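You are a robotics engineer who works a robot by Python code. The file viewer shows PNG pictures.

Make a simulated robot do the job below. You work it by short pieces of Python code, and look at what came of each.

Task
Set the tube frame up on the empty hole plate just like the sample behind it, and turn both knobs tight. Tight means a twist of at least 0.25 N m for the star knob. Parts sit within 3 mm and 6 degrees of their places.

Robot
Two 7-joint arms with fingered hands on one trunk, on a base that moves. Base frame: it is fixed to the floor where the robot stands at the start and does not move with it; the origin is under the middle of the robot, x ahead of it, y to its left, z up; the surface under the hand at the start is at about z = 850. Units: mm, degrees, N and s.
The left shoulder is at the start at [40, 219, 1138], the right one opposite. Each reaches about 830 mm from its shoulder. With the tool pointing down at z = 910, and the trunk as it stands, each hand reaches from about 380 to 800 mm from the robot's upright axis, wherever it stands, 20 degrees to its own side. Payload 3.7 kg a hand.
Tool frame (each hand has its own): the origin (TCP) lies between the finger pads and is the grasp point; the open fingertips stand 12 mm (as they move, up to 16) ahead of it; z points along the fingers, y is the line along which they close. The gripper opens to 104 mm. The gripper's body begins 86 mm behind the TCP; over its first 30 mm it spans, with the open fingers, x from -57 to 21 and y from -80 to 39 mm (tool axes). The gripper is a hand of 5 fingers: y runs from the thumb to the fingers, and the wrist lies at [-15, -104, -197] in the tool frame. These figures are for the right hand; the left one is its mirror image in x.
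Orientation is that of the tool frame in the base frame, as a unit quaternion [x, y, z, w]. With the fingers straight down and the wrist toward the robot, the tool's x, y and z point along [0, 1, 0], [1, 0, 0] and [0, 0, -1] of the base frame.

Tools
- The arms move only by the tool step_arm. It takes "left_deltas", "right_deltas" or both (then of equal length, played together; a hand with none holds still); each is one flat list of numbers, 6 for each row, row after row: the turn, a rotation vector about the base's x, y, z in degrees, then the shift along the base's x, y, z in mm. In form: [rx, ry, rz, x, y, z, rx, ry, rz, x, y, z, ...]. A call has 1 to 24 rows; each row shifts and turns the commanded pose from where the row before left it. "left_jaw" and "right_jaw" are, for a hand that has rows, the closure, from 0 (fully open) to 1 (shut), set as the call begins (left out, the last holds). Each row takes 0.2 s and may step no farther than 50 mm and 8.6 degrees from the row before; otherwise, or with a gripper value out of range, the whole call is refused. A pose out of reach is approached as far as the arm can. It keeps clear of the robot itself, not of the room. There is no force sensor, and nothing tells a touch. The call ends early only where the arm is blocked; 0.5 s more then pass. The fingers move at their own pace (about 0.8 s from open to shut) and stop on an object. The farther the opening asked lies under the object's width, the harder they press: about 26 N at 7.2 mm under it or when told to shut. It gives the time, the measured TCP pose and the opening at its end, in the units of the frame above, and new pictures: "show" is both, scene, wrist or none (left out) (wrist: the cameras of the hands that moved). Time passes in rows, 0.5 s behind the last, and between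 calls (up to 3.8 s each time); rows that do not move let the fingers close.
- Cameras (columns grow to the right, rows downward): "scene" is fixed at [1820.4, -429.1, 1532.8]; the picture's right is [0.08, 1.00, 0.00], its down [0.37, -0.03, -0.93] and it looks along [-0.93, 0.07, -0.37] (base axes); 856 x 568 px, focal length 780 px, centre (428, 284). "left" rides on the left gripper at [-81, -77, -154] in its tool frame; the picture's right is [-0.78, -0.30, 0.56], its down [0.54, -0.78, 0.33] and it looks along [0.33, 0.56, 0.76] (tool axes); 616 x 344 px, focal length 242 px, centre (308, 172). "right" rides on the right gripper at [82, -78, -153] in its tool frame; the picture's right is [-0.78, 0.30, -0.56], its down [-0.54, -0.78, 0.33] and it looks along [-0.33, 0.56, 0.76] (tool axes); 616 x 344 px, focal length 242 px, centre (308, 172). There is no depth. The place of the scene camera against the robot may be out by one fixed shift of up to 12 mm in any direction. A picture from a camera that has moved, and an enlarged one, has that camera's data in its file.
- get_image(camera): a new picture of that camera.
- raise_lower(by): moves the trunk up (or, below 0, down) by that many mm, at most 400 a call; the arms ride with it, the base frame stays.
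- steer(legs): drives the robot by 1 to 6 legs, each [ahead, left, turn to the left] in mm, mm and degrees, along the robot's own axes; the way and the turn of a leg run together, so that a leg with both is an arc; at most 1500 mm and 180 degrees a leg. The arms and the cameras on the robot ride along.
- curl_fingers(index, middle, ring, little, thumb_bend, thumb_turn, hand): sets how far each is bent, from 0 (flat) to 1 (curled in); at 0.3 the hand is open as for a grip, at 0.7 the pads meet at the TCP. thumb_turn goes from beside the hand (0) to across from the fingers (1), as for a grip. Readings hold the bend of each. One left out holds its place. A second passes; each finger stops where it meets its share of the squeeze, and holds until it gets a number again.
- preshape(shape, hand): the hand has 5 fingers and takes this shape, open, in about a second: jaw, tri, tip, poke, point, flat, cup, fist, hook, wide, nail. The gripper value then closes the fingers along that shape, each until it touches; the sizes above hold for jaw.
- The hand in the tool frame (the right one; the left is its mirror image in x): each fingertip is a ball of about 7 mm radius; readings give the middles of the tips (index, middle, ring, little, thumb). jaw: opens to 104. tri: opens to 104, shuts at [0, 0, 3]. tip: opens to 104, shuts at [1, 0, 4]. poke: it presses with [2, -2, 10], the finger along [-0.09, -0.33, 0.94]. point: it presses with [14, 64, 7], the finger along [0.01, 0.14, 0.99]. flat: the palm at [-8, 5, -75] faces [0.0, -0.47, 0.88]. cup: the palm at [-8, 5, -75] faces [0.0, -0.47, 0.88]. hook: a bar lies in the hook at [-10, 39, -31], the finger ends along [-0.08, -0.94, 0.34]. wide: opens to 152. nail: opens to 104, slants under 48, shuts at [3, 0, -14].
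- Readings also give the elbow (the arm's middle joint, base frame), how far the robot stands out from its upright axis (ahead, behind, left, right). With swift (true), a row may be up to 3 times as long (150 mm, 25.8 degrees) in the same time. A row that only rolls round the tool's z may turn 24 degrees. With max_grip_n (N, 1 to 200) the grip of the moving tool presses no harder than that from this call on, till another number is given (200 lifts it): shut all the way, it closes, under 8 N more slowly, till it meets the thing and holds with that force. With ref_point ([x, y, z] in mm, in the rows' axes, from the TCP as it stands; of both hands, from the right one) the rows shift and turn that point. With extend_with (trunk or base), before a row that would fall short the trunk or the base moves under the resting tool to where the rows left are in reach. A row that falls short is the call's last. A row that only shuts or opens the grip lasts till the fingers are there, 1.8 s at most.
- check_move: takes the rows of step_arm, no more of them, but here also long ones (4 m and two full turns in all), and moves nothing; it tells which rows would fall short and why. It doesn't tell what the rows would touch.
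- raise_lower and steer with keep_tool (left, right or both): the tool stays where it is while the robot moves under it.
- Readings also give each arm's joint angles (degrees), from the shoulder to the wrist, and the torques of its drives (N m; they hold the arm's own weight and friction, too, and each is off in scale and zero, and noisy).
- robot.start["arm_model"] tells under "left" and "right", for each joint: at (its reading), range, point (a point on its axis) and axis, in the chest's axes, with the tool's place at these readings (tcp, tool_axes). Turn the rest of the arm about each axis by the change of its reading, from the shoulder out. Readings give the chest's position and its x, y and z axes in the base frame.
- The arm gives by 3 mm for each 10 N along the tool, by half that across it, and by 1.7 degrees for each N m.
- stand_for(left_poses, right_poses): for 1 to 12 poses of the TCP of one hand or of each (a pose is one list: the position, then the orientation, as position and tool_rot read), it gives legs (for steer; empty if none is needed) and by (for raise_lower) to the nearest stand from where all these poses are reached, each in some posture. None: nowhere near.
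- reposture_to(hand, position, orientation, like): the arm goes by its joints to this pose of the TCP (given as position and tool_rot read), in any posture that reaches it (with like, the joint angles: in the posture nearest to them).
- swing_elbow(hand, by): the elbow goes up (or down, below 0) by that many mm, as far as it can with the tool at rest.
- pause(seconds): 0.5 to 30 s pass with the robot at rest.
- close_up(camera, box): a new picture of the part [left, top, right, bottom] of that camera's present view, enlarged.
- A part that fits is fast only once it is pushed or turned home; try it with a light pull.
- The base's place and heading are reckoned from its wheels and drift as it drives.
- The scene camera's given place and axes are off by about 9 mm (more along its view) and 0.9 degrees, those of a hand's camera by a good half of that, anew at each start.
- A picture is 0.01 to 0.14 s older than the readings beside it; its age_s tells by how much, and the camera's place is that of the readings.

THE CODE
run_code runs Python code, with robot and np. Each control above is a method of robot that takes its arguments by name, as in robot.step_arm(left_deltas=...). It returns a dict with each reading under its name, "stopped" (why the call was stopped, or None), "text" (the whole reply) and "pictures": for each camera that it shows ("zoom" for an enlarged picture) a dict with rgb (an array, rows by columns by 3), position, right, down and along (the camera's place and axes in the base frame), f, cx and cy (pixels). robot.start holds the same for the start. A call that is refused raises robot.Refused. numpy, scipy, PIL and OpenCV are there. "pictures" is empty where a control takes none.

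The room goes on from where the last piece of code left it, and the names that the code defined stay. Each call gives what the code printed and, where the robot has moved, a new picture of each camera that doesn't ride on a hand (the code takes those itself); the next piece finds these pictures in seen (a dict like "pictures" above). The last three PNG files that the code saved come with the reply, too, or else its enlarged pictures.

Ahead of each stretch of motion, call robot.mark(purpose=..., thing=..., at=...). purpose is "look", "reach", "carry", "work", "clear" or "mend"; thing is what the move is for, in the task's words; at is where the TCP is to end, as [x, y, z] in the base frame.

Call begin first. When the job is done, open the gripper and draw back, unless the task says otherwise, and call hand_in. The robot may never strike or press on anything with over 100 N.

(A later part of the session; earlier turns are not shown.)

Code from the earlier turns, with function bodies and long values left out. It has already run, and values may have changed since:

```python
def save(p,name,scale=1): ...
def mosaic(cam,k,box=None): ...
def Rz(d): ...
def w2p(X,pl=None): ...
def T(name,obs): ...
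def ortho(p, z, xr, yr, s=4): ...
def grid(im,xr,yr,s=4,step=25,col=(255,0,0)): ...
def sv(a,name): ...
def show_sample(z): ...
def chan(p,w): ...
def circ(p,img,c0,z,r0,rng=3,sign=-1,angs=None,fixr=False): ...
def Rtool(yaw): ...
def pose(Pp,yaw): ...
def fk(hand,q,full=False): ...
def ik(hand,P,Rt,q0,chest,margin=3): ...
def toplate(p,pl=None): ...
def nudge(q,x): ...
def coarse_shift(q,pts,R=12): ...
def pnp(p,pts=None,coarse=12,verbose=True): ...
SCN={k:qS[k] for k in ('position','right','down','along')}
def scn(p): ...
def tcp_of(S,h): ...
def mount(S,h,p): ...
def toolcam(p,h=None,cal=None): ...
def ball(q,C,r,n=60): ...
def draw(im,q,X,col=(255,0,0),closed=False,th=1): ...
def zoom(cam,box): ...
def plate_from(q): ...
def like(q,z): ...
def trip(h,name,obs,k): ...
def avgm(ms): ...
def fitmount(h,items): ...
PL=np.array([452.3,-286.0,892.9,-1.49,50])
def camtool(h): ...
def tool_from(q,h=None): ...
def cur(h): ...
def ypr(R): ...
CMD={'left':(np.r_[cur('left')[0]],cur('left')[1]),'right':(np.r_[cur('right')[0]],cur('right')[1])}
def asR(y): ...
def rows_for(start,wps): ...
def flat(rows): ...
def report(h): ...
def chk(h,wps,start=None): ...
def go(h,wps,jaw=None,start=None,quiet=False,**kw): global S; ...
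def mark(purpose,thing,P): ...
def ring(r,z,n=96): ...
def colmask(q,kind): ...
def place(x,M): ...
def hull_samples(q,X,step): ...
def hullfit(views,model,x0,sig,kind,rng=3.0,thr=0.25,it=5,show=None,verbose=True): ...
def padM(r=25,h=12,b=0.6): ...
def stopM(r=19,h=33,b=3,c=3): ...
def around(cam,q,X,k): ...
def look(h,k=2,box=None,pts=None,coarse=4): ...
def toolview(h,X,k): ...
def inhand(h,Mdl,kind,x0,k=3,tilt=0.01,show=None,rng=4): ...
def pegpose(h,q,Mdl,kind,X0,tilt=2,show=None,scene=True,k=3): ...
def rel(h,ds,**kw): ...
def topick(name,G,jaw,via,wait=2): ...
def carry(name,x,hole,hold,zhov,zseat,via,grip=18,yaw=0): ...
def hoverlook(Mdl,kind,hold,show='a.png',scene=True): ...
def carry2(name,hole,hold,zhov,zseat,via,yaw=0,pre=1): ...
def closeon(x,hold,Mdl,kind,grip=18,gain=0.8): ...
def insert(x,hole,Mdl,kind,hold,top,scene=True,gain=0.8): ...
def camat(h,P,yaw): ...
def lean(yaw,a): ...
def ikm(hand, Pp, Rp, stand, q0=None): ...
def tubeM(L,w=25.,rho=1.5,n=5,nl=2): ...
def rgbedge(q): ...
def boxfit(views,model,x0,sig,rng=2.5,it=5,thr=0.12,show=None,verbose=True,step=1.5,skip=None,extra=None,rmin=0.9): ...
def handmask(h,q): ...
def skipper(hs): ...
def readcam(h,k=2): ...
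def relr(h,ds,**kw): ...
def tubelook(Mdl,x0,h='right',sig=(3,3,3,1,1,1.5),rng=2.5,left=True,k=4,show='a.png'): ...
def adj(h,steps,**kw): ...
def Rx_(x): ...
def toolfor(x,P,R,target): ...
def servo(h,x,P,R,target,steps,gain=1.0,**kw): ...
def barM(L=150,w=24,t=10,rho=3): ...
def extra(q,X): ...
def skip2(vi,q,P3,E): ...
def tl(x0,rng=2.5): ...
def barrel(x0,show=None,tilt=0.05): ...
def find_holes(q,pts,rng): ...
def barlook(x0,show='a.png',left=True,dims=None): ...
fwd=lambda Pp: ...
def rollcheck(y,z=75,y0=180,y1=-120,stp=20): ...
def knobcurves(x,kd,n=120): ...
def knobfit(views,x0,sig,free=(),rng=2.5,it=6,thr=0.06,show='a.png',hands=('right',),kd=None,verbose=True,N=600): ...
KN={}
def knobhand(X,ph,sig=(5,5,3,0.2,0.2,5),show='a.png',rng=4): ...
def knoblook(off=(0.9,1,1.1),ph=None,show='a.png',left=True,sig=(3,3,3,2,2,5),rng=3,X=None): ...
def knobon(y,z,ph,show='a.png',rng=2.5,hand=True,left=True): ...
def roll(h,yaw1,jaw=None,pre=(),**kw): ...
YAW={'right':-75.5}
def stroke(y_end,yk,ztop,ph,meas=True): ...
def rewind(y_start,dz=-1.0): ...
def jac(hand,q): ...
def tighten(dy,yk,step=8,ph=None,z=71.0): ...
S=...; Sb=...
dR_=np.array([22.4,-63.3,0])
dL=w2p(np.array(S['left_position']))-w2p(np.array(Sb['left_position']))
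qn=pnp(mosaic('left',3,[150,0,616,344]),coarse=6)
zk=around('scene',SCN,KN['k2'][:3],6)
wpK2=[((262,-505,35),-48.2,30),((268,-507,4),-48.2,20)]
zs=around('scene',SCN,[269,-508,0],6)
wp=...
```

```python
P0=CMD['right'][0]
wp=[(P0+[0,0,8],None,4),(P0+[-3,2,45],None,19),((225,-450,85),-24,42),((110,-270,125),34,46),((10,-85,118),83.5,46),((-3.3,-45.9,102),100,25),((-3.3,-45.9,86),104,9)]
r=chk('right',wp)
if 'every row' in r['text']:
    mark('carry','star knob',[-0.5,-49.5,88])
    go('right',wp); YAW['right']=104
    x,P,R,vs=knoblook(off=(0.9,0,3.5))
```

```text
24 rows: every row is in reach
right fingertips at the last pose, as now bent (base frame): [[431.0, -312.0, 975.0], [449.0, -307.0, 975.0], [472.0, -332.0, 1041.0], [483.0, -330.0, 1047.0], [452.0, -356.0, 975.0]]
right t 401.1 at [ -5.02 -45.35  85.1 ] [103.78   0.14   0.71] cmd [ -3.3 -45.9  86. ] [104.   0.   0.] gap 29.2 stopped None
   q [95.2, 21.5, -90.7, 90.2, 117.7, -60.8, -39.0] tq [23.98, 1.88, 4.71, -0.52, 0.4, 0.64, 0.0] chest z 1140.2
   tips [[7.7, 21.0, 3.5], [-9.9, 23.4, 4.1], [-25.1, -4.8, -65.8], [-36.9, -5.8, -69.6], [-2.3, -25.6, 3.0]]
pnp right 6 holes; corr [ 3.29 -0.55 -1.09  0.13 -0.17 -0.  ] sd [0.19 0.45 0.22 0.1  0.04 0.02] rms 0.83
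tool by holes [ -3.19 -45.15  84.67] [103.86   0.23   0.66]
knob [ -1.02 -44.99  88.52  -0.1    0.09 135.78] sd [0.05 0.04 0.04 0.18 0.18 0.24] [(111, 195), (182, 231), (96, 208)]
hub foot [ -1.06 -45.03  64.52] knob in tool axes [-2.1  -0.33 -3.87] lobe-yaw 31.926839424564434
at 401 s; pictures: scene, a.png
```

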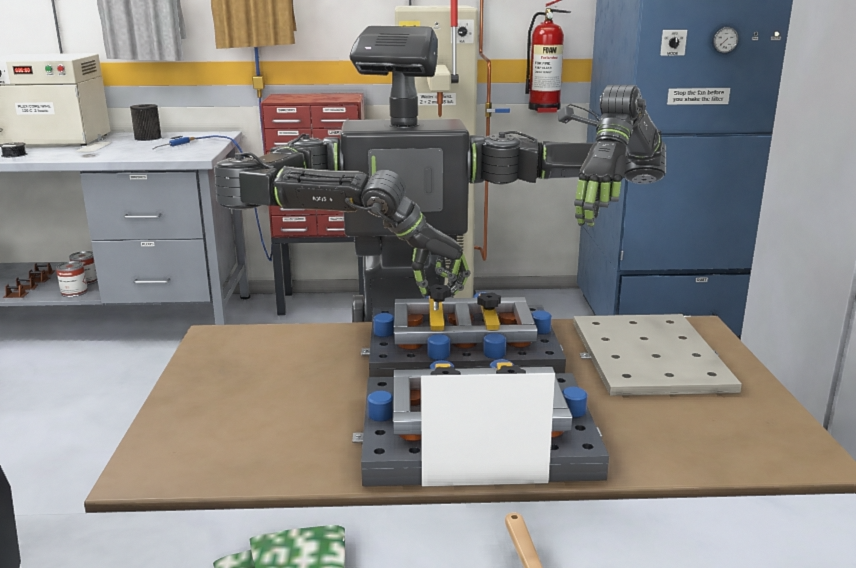

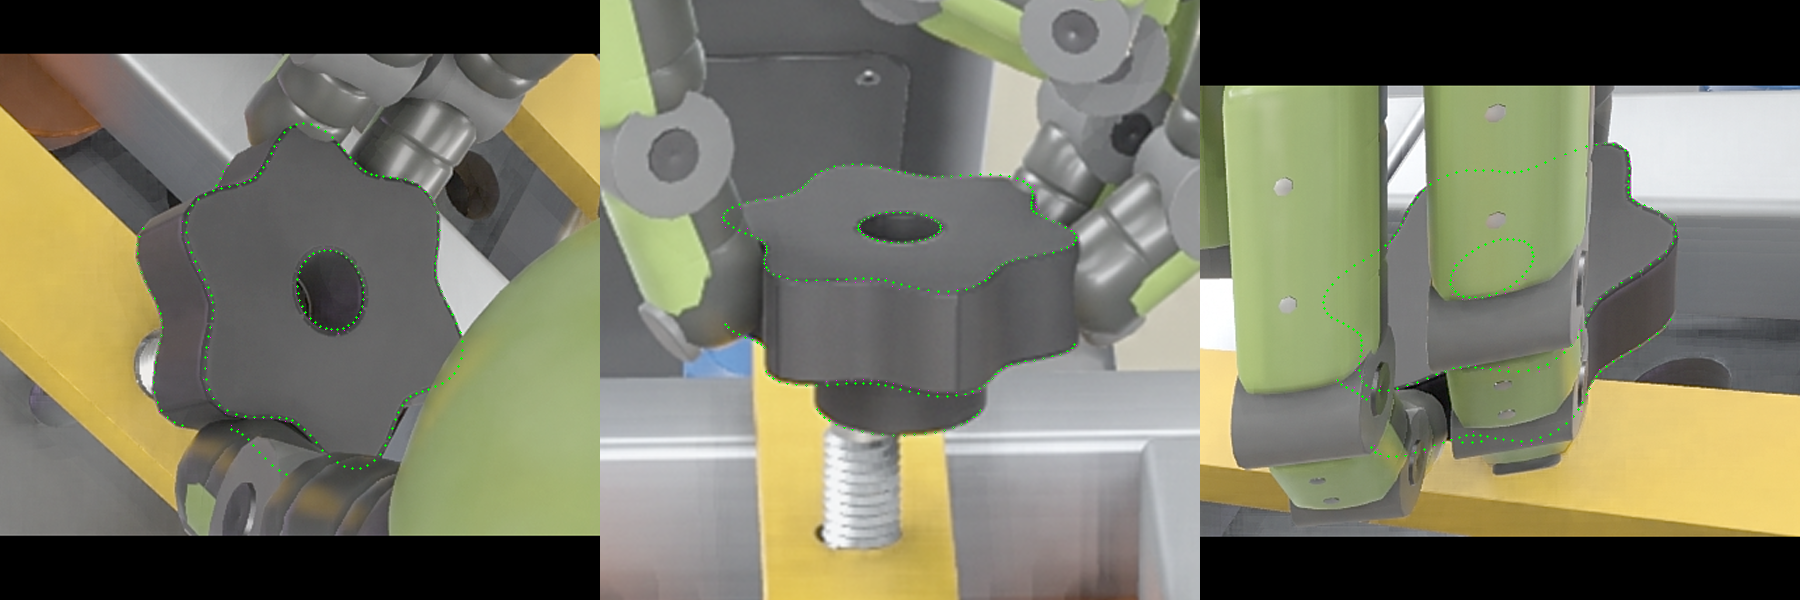

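```python
rel('right',[((0.9,-4.9,0),2.6)])
x,P,R,vs=knoblook(off=(2.1,0.2,3.8))
```

```text
right t 401.9 at [ -4.88 -50.74  86.3 ] [103.78   0.17   0.48] cmd [ -2.4 -50.8  86. ] [104.   0.   0.] gap 29.2 stopped None
   q [95.1, 22.4, -90.5, 90.7, 117.7, -61.2, -39.3] tq [23.52, 1.21, 4.65, -0.9, 0.43, 0.63, -0.01] chest z 1140.2
   tips [[7.7, 21.0, 3.5], [-9.9, 23.4, 4.1], [-25.1, -4.8, -65.8], [-36.9, -5.8, -69.6], [-2.3, -25.6, 3.0]]
pnp right 5 holes; corr [ 2.8  -0.67 -1.42  0.06 -0.11 -0.04] sd [0.19 0.56 0.25 0.13 0.04 0.02] rms 0.4
tool by holes [ -2.71 -50.75  85.54] [103.79   0.26   0.61]
knob [ -0.49 -50.56  89.41  -0.14   0.04 135.73] sd [0.05 0.05 0.04 0.19 0.18 0.24] [(112, 195), (180, 231), (92, 208)]
hub foot [ -0.5  -50.62  65.41] knob in tool axes [-2.17 -0.32 -3.89] lobe-yaw 31.94284710226181
at 402 s; pictures: scene, a.png
```

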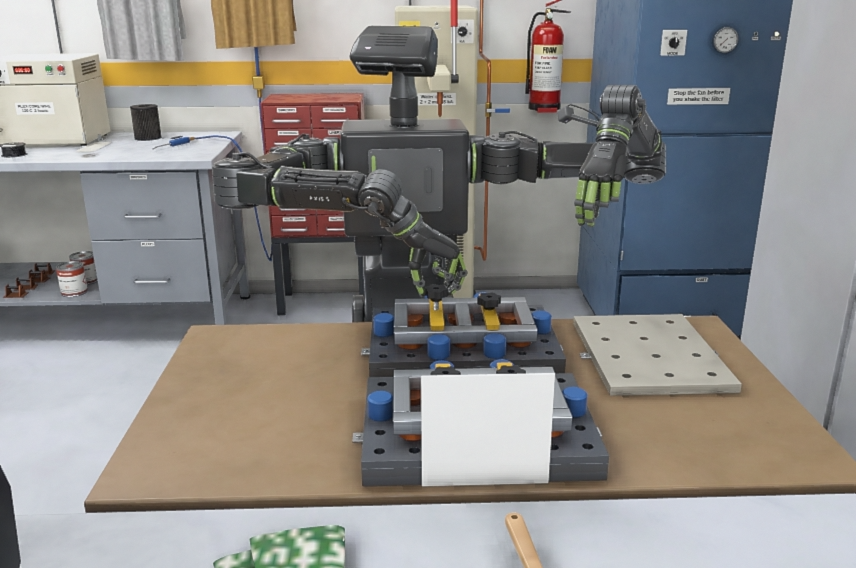

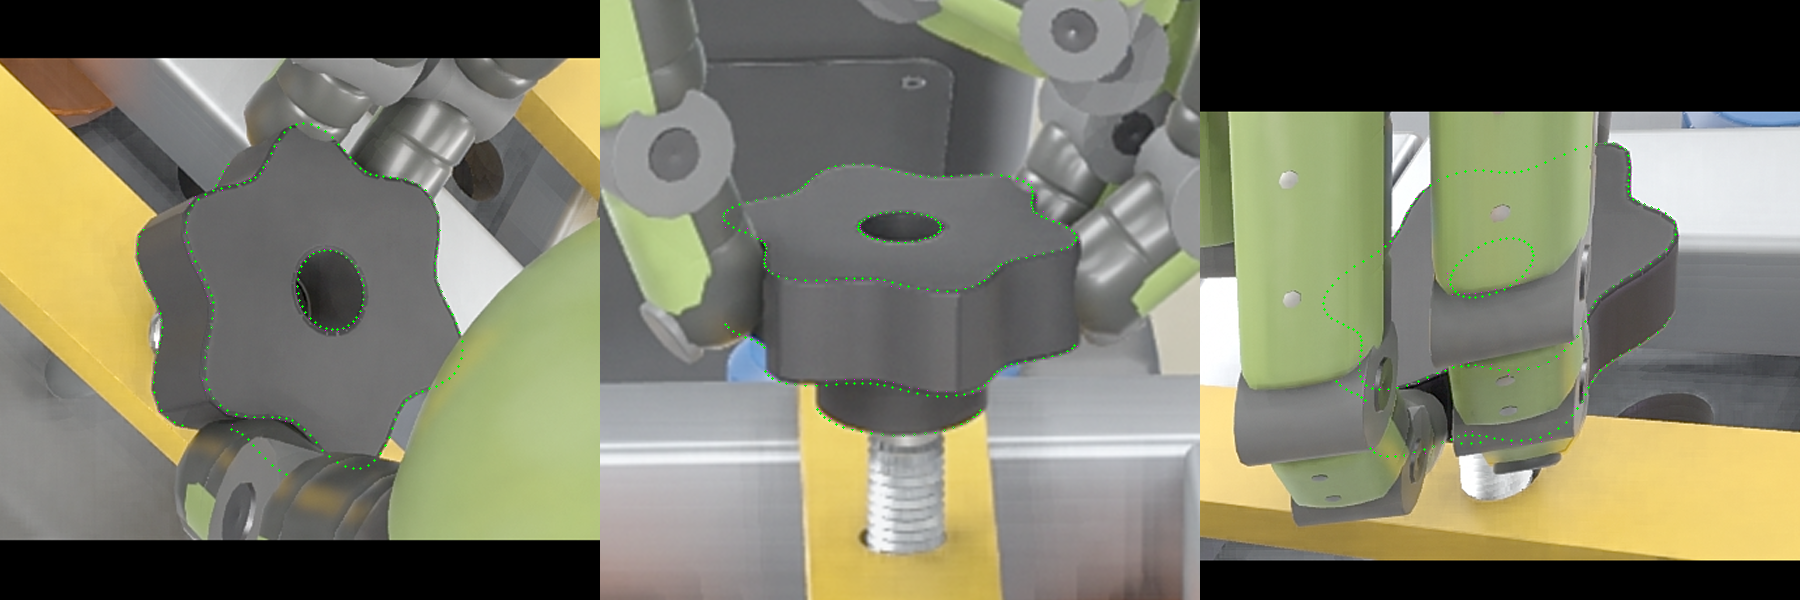

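```python
mark('carry','star knob',[-2,-50,73])
rel('right',[((0.4,0.6,-1.5),2),((0.4,0.6,-6.5),2.5)])
x,P,R,vs=knoblook(off=(2.1,0.2,3.8),show='b.png')
foot=place(x,np.array([[0,0,-24.]]))[0]
if foot[2]<60.2:
    rel('right',[((-0.5*foot[0],0.5*(-50-foot[1]),53.1-foot[2]-2.4),2.2)])
    x,P,R,vs=knoblook(off=(2.1,0.2,4))
```

```text
right t 402.8 at [ -3.9  -50.22  78.3 ] [103.78   0.05   0.47] cmd [ -2.  -50.2  79.5] [104.   0.   0.] gap 29.2 stopped None
   q [94.4, 22.1, -90.8, 90.5, 117.1, -60.7, -39.5] tq [23.06, 1.03, 4.9, -1.32, 0.46, 0.66, -0.12] chest z 1140.2
   tips [[8.3, 22.3, 4.1], [-9.9, 23.4, 4.1], [-25.1, -4.8, -65.8], [-36.9, -5.8, -69.6], [-0.4, -25.5, 2.6]]
pnp right 4 holes; corr [ 4.1  -0.62 -1.23  0.05  0.02  0.04] sd [0.2  0.6  0.29 0.14 0.04 0.02] rms 0.34
tool by holes [ -1.72 -49.33  78.5 ] [103.79   0.14   0.65]
knob [  0.16 -49.25  82.36  -0.24   0.23 135.05] sd [0.05 0.04 0.04 0.19 0.18 0.24] [(112, 195), (184, 231), (87, 208)]
hub foot [  0.06 -49.35  58.36] knob in tool axes [-1.8  -0.36 -3.88] lobe-yaw 31.26425437192792
right t 403.8 at [ -4.21 -49.73  72.6 ] [103.78   0.26   0.61] cmd [ -2.03 -50.52  71.84] [104.   0.   0.] gap 29.2 stopped None
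   q [93.7, 22.4, -91.0, 90.8, 116.6, -60.1, -39.7] tq [20.15, 0.77, 3.99, -1.12, 0.27, 0.29, -0.16] chest z 1140.3
   tips [[8.3, 22.3, 4.1], [-9.9, 23.4, 4.1], [-25.1, -4.8, -65.8], [-36.9, -5.8, -69.6], [-0.4, -25.5, 2.6]]
pnp right 5 holes; corr [ 4.66 -1.46 -2.02  0.01 -0.   -0.01] sd [0.18 0.5  0.23 0.12 0.04 0.02] rms 0.55
tool by holes [ -2.09 -50.06  73.04] [103.76   0.28   0.56]
knob [ -0.08 -49.97  77.03   0.13   0.4  134.93] sd [0.05 0.05 0.04 0.19 0.18 0.25] [(107, 195), (185, 231), (84, 208)]
hub foot [ -0.25 -49.91  53.03] knob in tool axes [-1.94 -0.36 -4.01] lobe-yaw 31.170373281296108
at 404 s; pictures: scene, b.png, a.png
```

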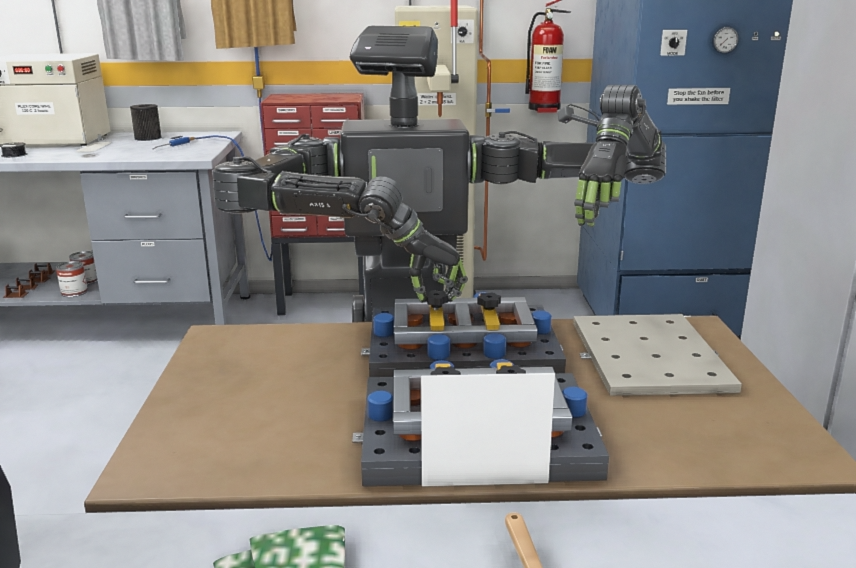

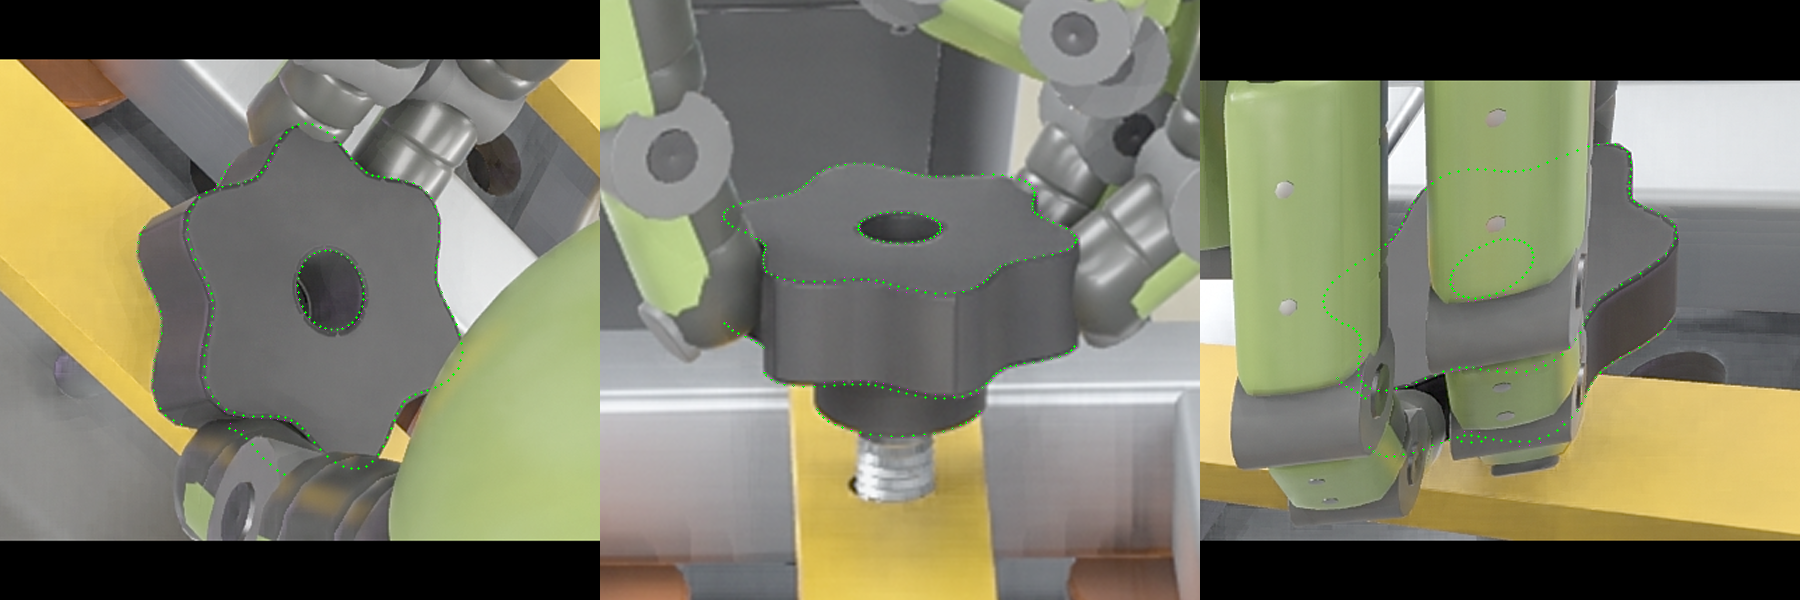

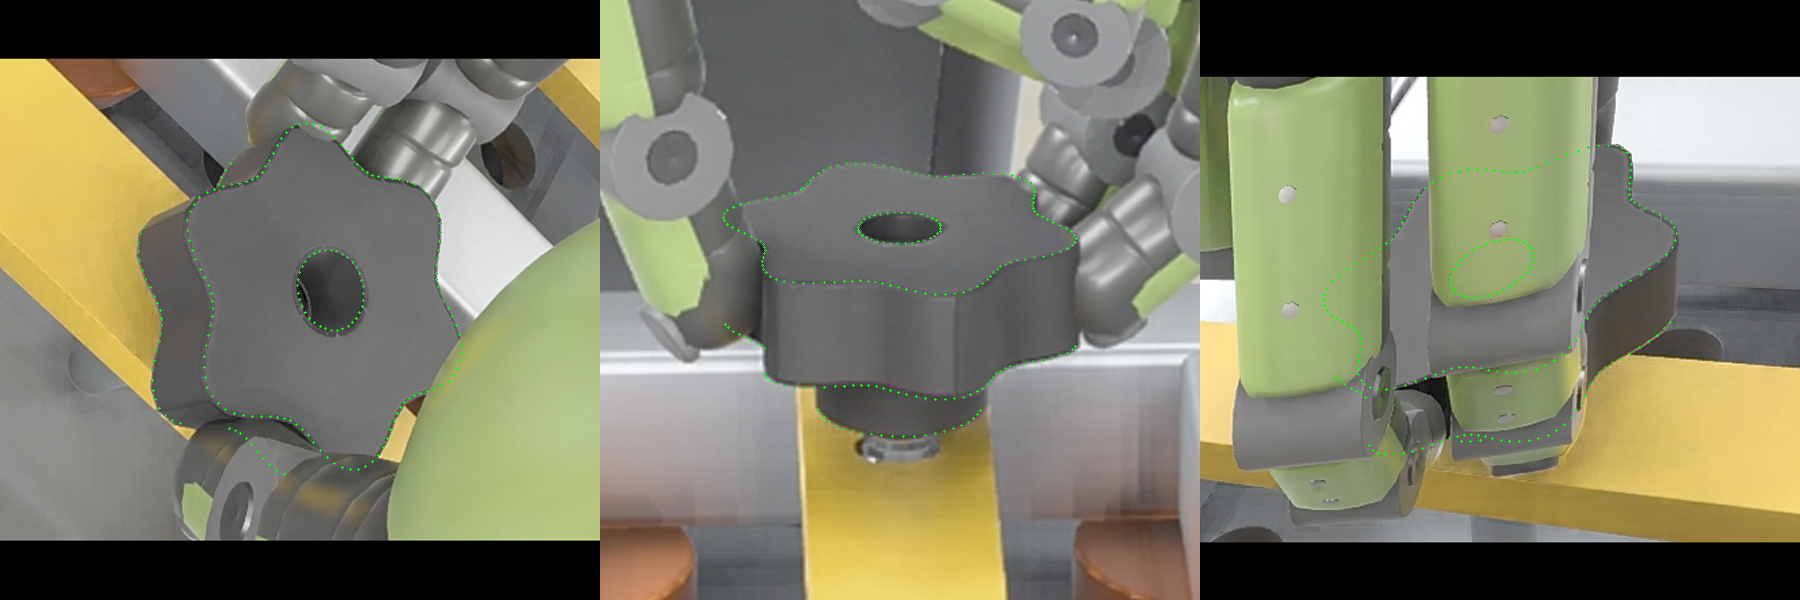

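```python
Pc=CMD['right'][0]+[1.4,1.1,0]
wp=[(Pc,102,5)]+[(Pc,float(a),5,24.01) for a in np.linspace(102,-74,9)[1:]]
r=chk('right',wp+[(Pc,float(a),5,24.01) for a in np.linspace(-74,178,12)[1:]])
if 'every row' in r['text']:
    mark('work','star knob',[-0.5,-50,72.5])
    go('right',wp); YAW['right']=-74
    x,P,R,vs=knobon(-50,76.3,17)
```

```text
20 rows: every row is in reach
right fingertips at the last pose, as now bent (base frame): [[426.0, -342.0, 960.0], [426.0, -324.0, 960.0], [454.0, -310.0, 1029.0], [457.0, -298.0, 1034.0], [474.0, -336.0, 961.0]]
right t 406.3 at [  1.2  -49.89  72.3 ] [-74.37   0.02  -0.92] cmd [ -0.63 -49.42  71.84] [-74.   0.   0.] gap 28.7 stopped None
   q [103.0, -9.8, -100.9, 77.3, 91.8, -115.1, 159.0] tq [19.52, 0.92, 3.53, -1.5, 0.37, -0.02, -0.09] chest z 1141.9
   tips [[8.3, 22.3, 4.1], [-9.9, 23.4, 4.1], [-25.1, -4.8, -65.8], [-36.9, -5.8, -69.6], [-2.0, -25.6, 3.7]]
pnp right 6 holes; corr [ 1.17  0.65 -0.3   0.12 -0.15  0.15] sd [0.31 0.26 0.26 0.06 0.08 0.02] rms 0.57
tool by holes [  1.46 -49.92  72.86] [-74.27   0.05  -1.19]
knob [ -0.09 -50.02  76.34   0.3    0.29  17.67] sd [0.05 0.05 0.05 0.21 0.21 0.28] [(86, 194), (151, 230), (112, 208)]
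knob in tool axes [-1.44 -0.31 -3.51] lobe-yaw 31.93144227003583 tool-cmd [ 2.09 -0.5   1.02]
at 406 s; pictures: scene, a.png
```

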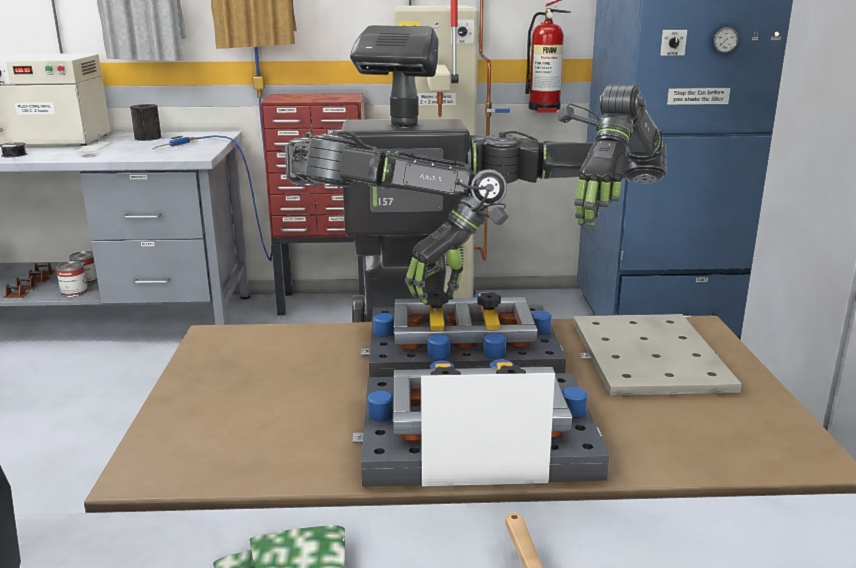

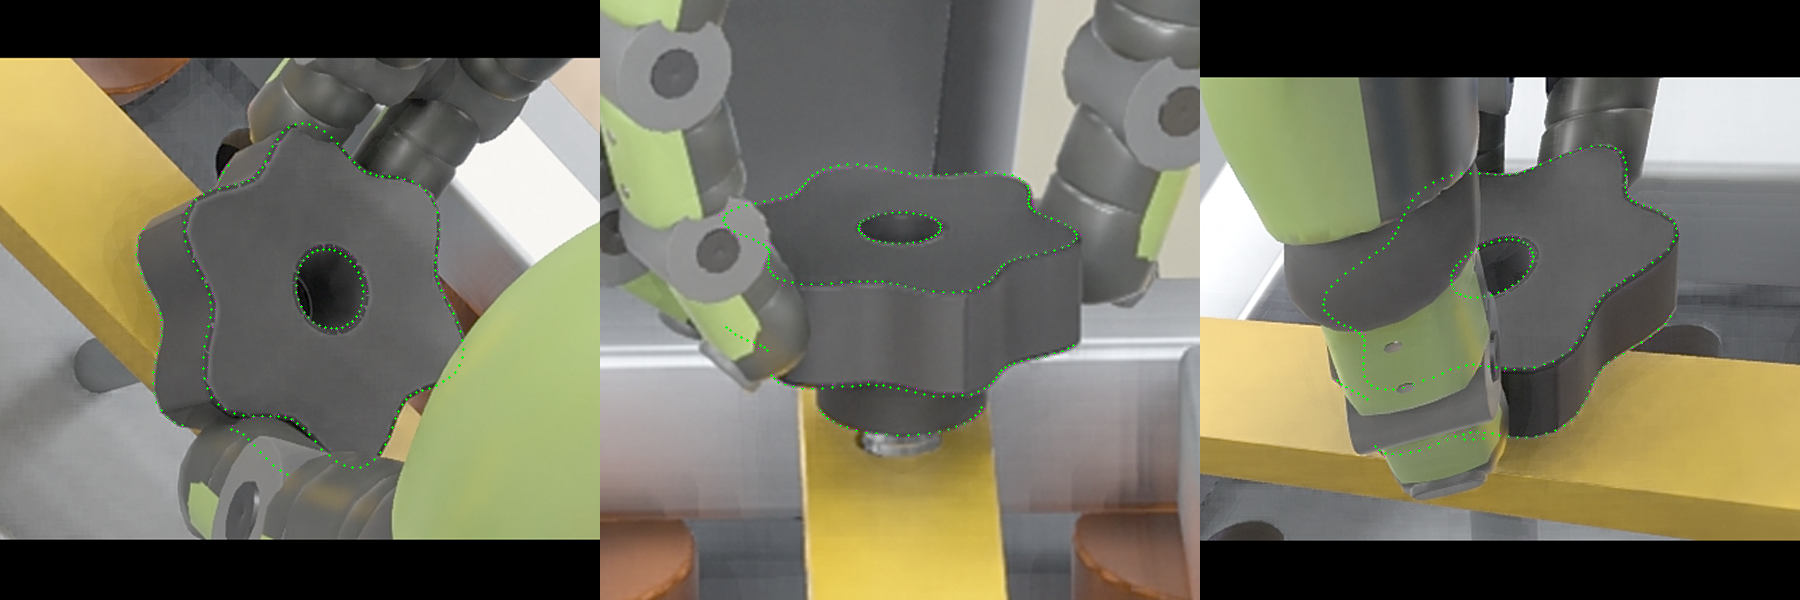

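```python
def stroke(y_end,yk,ztop,ph):
    mark('work','star knob',CMD['right'][0]+[0.5,-0.5,-0.5])
    roll('right',y_end,jaw=1.0,pre=['w','w','w'])
    return knobon(yk,ztop,ph,hand=False,left=True)[0]
def rewind(y_start,dz=-1.0):
    P=CMD['right'][0]+[0,0,dz]; mark('reach','star knob',P+[0.5,-0.5,-0.5])
    roll('right',y_start,jaw=0.44,pre=['w',(P,None,5)],quiet=True)
zt=x[2]; ph=x[5]; TOT=177.3
for i in range(5):
    ys=float(np.clip(150+(ph%60),163,174))
    rewind(ys,0.5 if i==0 else -1.0)
    if S['stopped']: break
    x=stroke(ys-240,-50,zt-1.0,ph)
    TOT+=240+((ph-x[5]+30)%60-30); print('turned so far',round(TOT))
    if S['stopped'] or abs(x[2]-(zt-1.0))>0.35: print('unexpected'); break
    zt=x[2]; ph=x[5]
```

```text
right t 414.7 at [ -3.78 -50.92  70.6 ] [-72.3   -0.24  -0.62] cmd [ -0.63 -49.42  72.34] [-72.33   0.     0.  ] gap 29.4 stopped None
   q [102.8, -9.3, -100.3, 78.8, 91.1, -115.2, 157.9] tq [21.83, 1.07, 4.19, -2.37, -0.31, 0.25, -0.03] chest z 1139.2
   tips [[9.4, 22.9, 3.9], [-8.9, 21.9, 2.8], [-25.1, -4.9, -65.8], [-37.0, -4.6, -71.2], [2.8, -25.2, 2.6]]
knob [  0.21 -49.8   75.34   0.28  -0.09  14.14] sd [0.06 0.06 0.04 0.22 0.21 0.29] [(163, 229), (115, 208)]
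turned so far 421
right t 423.2 at [ -4.93 -48.84  71.  ] [-75.77  -0.29  -0.39] cmd [ -0.63 -49.42  71.34] [-75.86   0.     0.  ] gap 29.8 stopped None
   q [103.2, -10.2, -101.2, 76.7, 93.5, -115.4, 160.1] tq [22.07, 1.74, 4.35, -3.09, -0.5, 0.19, 0.12] chest z 1138.4
   tips [[7.8, 23.5, 3.5], [-10.4, 22.6, 3.9], [-25.0, -4.0, -65.7], [-37.5, -5.4, -69.9], [2.7, -25.3, 3.1]]
knob [  0.17 -49.81  74.28   0.41  -0.17  11.2 ] sd [0.06 0.06 0.04 0.21 0.2  0.31] [(173, 228), (102, 206)]
turned so far 664
right t 432.0 at [ -1.96 -51.67  70.4 ] [-76.92  -0.27  -0.61] cmd [ -0.63 -49.42  70.34] [-77.   0.   0.] gap 28.6 stopped None
   q [102.6, -10.2, -101.2, 76.0, 93.3, -115.6, 160.8] tq [22.71, 2.15, 4.42, -2.58, -0.7, 0.52, 0.15] chest z 1141.4
   tips [[9.1, 21.8, 4.0], [-8.0, 21.5, 4.1], [-24.8, -4.4, -65.9], [-37.4, -5.6, -69.8], [1.3, -26.2, 3.2]]
knob [  0.15 -49.82  73.33   0.14   0.39  12.84] sd [0.06 0.06 0.04 0.22 0.21 0.3 ] [(157, 229), (108, 206)]
turned so far 902
right t 440.4 at [ -1.79 -50.56  69.  ] [-76.92   0.03  -0.23] cmd [ -0.63 -49.42  69.34] [-77.   0.   0.] gap 31.0 stopped None
   q [101.6, -10.2, -100.8, 75.8, 92.4, -115.7, 160.8] tq [22.4, 2.31, 3.89, -2.16, -0.48, 0.04, 0.12] chest z 1143.7
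   tips [[9.1, 22.6, 4.0], [-9.8, 22.0, 4.4], [-24.8, -5.1, -64.9], [-37.4, -5.5, -69.6], [-0.9, -24.8, 2.4]]
knob [  0.16 -49.81  72.34   0.34  -0.04  13.1 ] sd [0.06 0.06 0.04 0.21 0.21 0.31] [(168, 229), (103, 206)]
turned so far 1142
right t 449.3 at [ -4.49 -50.53  69.3 ] [-76.69  -0.23  -0.03] cmd [ -0.63 -49.42  68.34] [-76.9   0.    0. ] gap 29.1 stopped None
   q [102.1, -10.3, -101.4, 76.1, 93.2, -115.4, 160.5] tq [23.39, 1.88, 3.85, -3.37, -1.08, 0.19, 0.25] chest z 1143.2
   tips [[7.3, 24.2, 4.4], [-8.9, 22.4, 3.7], [-25.6, -3.6, -65.8], [-37.0, -5.7, -69.8], [0.9, -25.4, 2.7]]
knob [  0.16 -49.91  71.29   0.33  -0.19  12.92] sd [0.06 0.06 0.04 0.21 0.19 0.3 ] [(180, 229), (111, 206)]
turned so far 1382
at 449 s; pictures: scene, a.png
```

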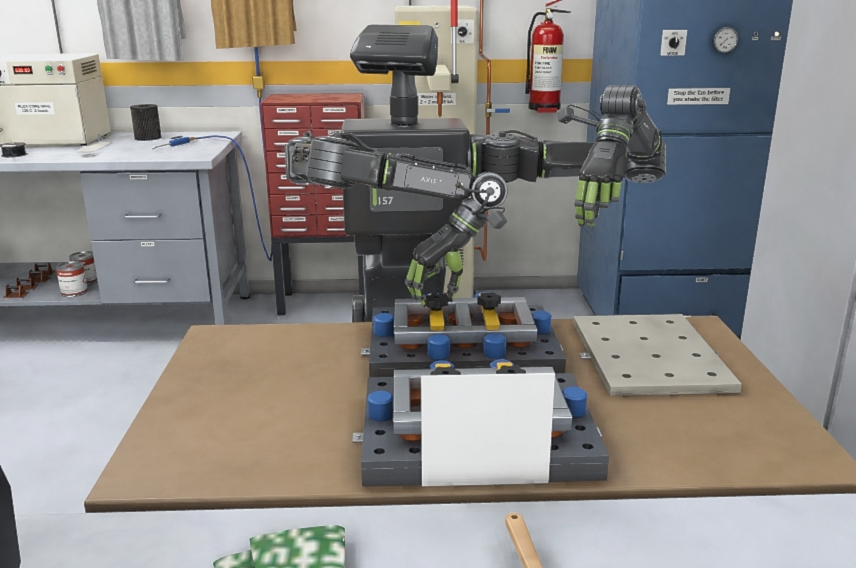

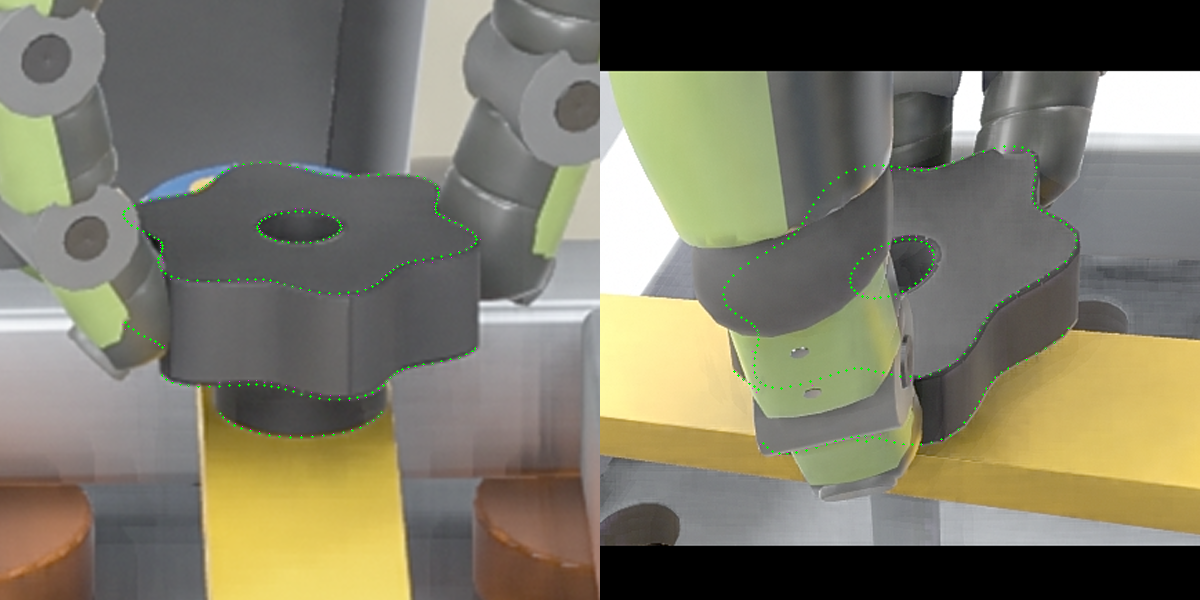

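```python
rewind(163,-1.3)
mark('work','star knob',CMD['right'][0]+[0,0,0])
roll('right',100,jaw=1.0,pre=['w','w','w','w'])
x,P,R,vs=knobon(-50,71.05,10)
LOG=[(YAW['right'],x[2],x[5],S['right_joint angles'],S['right_joint torques'],S['right_fingertips'])]
```

```text
right t 456.2 at [ -2.33 -48.98  66.3 ] [99.87  0.3   0.49] cmd [ -0.63 -49.42  67.04] [100.   0.   0.] gap 28.0 stopped None
   q [93.7, 22.9, -93.4, 92.5, 114.3, -56.1, -35.5] tq [23.95, 1.5, 5.07, -0.25, 0.6, 0.68, 0.03] chest z 1146.5
   tips [[10.0, 20.3, 4.3], [-9.3, 22.5, 4.1], [-24.8, -4.8, -65.3], [-36.7, -6.2, -69.3], [-1.1, -27.6, 2.8]]
pnp right 4 holes; corr [ 4.63 -2.09 -1.34  0.03  0.2   0.13] sd [1.56 0.47 0.3  0.12 0.4  0.03] rms 0.44
tool by holes [ -0.05 -48.89  65.85] [99.92  0.31  0.76]
knob [ -0.11 -50.22  70.95   0.2   -0.09  13.62] sd [0.04 0.05 0.04 0.2  0.18 0.24] [(114, 196), (151, 229), (114, 206)]
knob in tool axes [ 0.35 -1.26 -5.11] lobe-yaw 33.69608768253545 tool-cmd [ 0.58  0.54 -1.19]
at 456 s; pictures: scene, a.png
```

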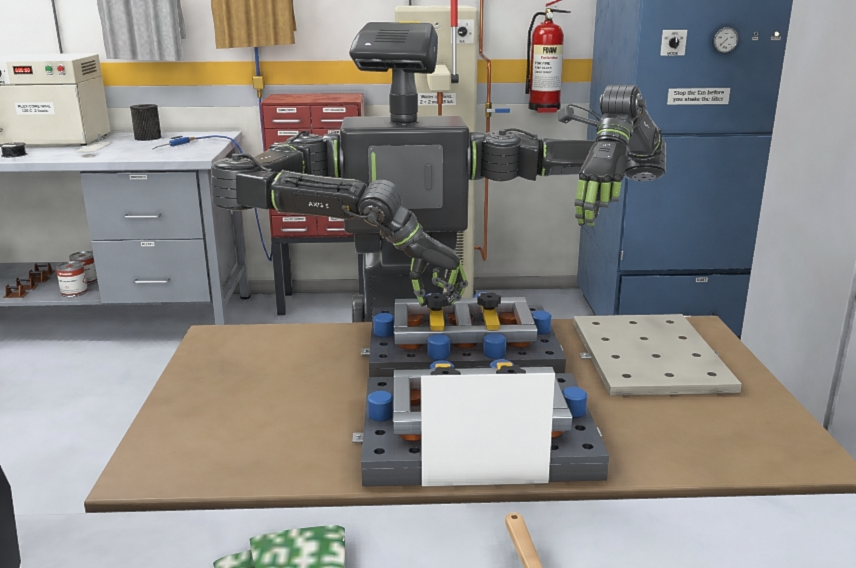

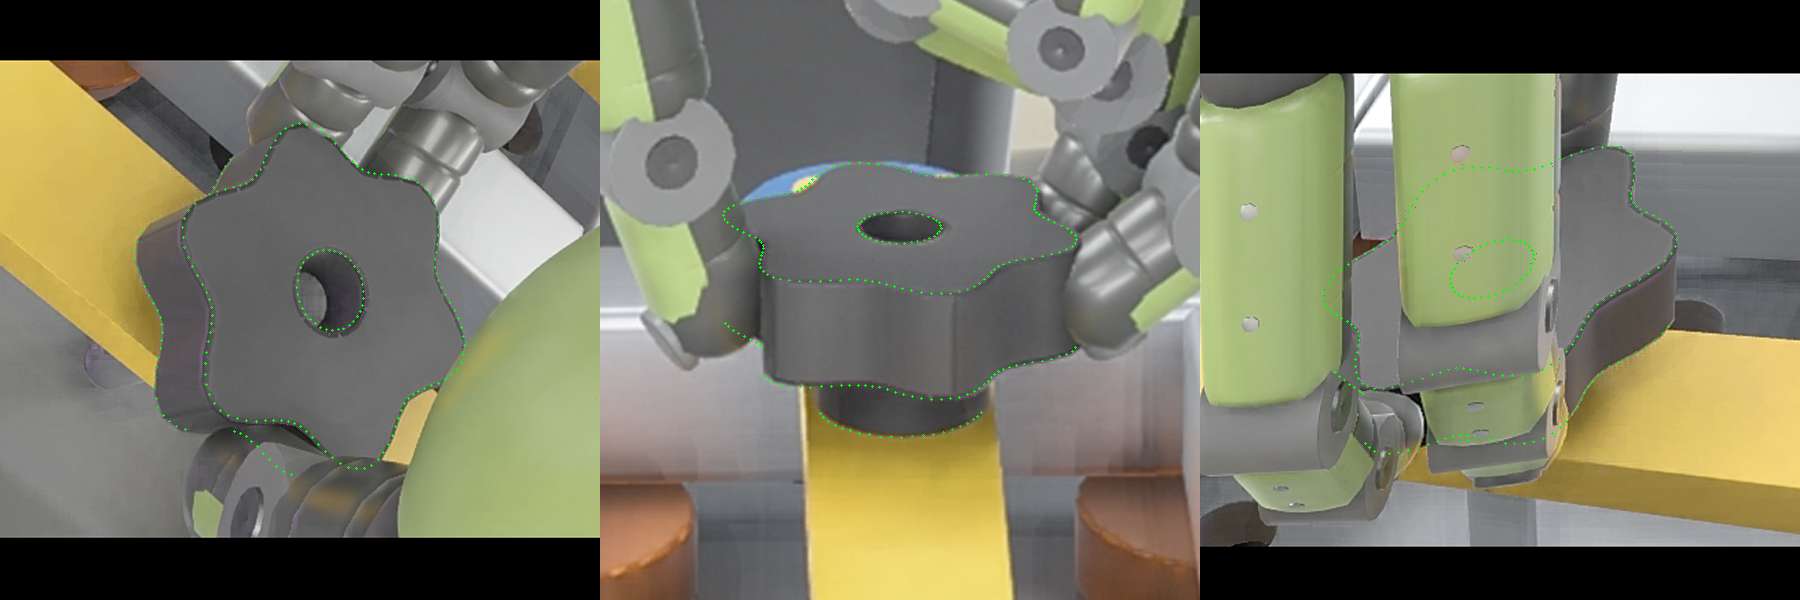

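```python
x=tighten(64,-50,step=8)
```

```text
right t 458.3 at [ -1.81 -49.66  66.6 ] [36.46  0.41  0.06] cmd [ -0.63 -49.42  67.04] [36.  0.  0.] gap 28.0 stopped None
   q [108.7, 20.0, -107.6, 114.0, 65.3, -55.4, 71.5] tq [21.21, 1.15, 4.8, -1.86, -0.31, 0.48, 0.28] chest z 1146.0
   tips [[10.0, 20.3, 4.3], [-9.3, 22.5, 4.1], [-25.2, -3.6, -66.1], [-36.8, -5.8, -71.1], [-3.3, -25.6, 1.6]]
pnp right 5 holes; corr [ 1.93 -1.4  -0.85 -0.04  0.03  0.16] sd [0.4  0.24 0.17 0.06 0.1  0.02] rms 0.39
tool by holes [ -0.04 -48.72  66.36] [36.45  0.41  0.02]
knob [  0.16 -49.73  70.95  -0.01  -0.35 -45.61] sd [0.06 0.06 0.04 0.26 0.2  0.35] [(100, 196), (149, 230)]
knob in tool axes [-0.9  -0.42 -4.6 ] lobe-yaw 37.93867202365058 knob turned 59.23134271561902 of 64
at 458 s; pictures: scene, a.png
```

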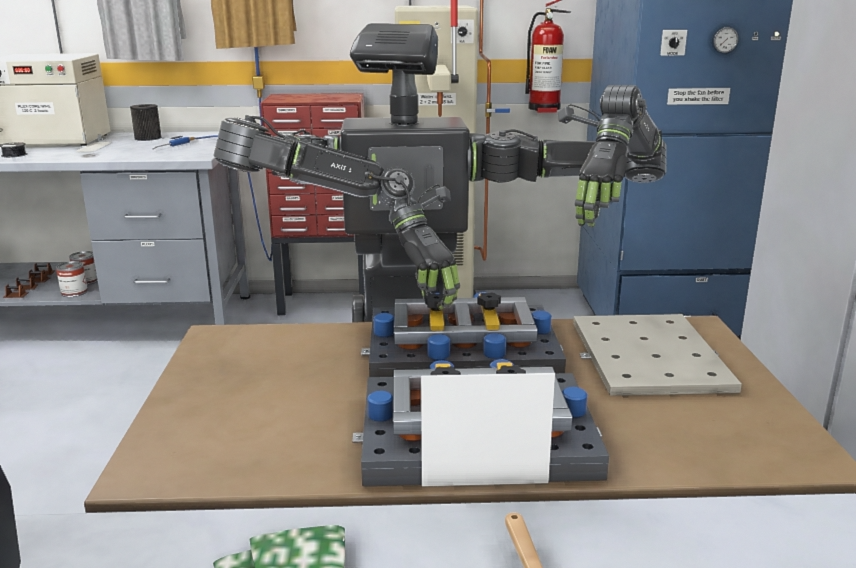

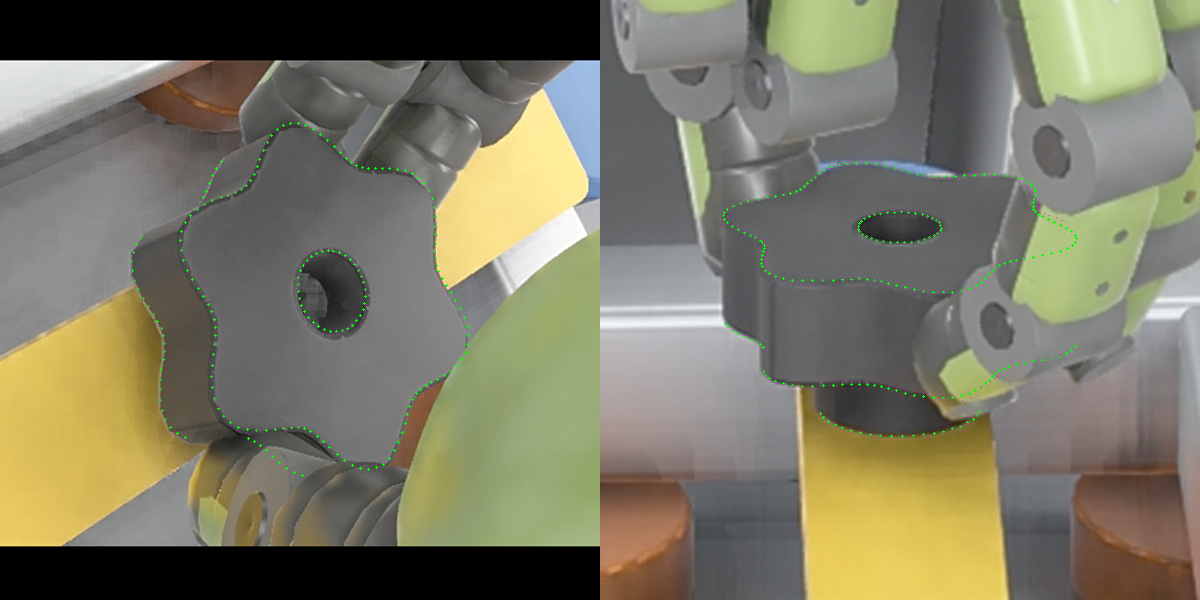

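```python
x=tighten(40,-50,step=5)
S_t=S; qT,PT,RT=look('right',3)
```

```text
right t 460.2 at [ -0.45 -47.93  67.4 ] [-2.97  0.65 -0.17] cmd [ -0.63 -49.42  67.04] [-4.  0.  0.] gap 28.0 stopped None
   q [109.1, 7.9, -105.7, 110.2, 67.1, -82.2, 111.0] tq [21.06, 1.17, 4.83, -1.92, -0.24, 0.22, 0.66] chest z 1145.6
   tips [[10.0, 20.3, 4.3], [-8.9, 22.9, 4.3], [-25.2, -3.6, -66.1], [-36.8, -5.8, -71.1], [-3.3, -25.6, 1.6]]
pnp right 3 holes; corr [ 1.34  0.65 -1.04 -0.37 -0.16  0.08] sd [0.36 0.79 0.34 0.16 0.1  0.04] rms 0.13
tool by holes [  0.33 -48.47  66.62] [-2.95  0.27 -0.42]
knob [ -0.1  -49.63  70.8    0.18   0.37 -83.7 ] sd [0.08 0.06 0.05 0.25 0.26 0.38] [(97, 197), (122, 230)]
knob in tool axes [-1.16 -0.35 -4.18] lobe-yaw 39.25355025108769 knob turned 38.084069955981406 of 40
pnp right 5 holes; corr [ 2.08 -0.96 -0.31 -0.04  0.06  0.16] sd [0.19 0.31 0.24 0.06 0.05 0.03] rms 0.56
tool by holes [  0.58 -49.11  66.64] [-2.87  0.6  -0.19]
at 460 s; pictures: scene, a.png
```

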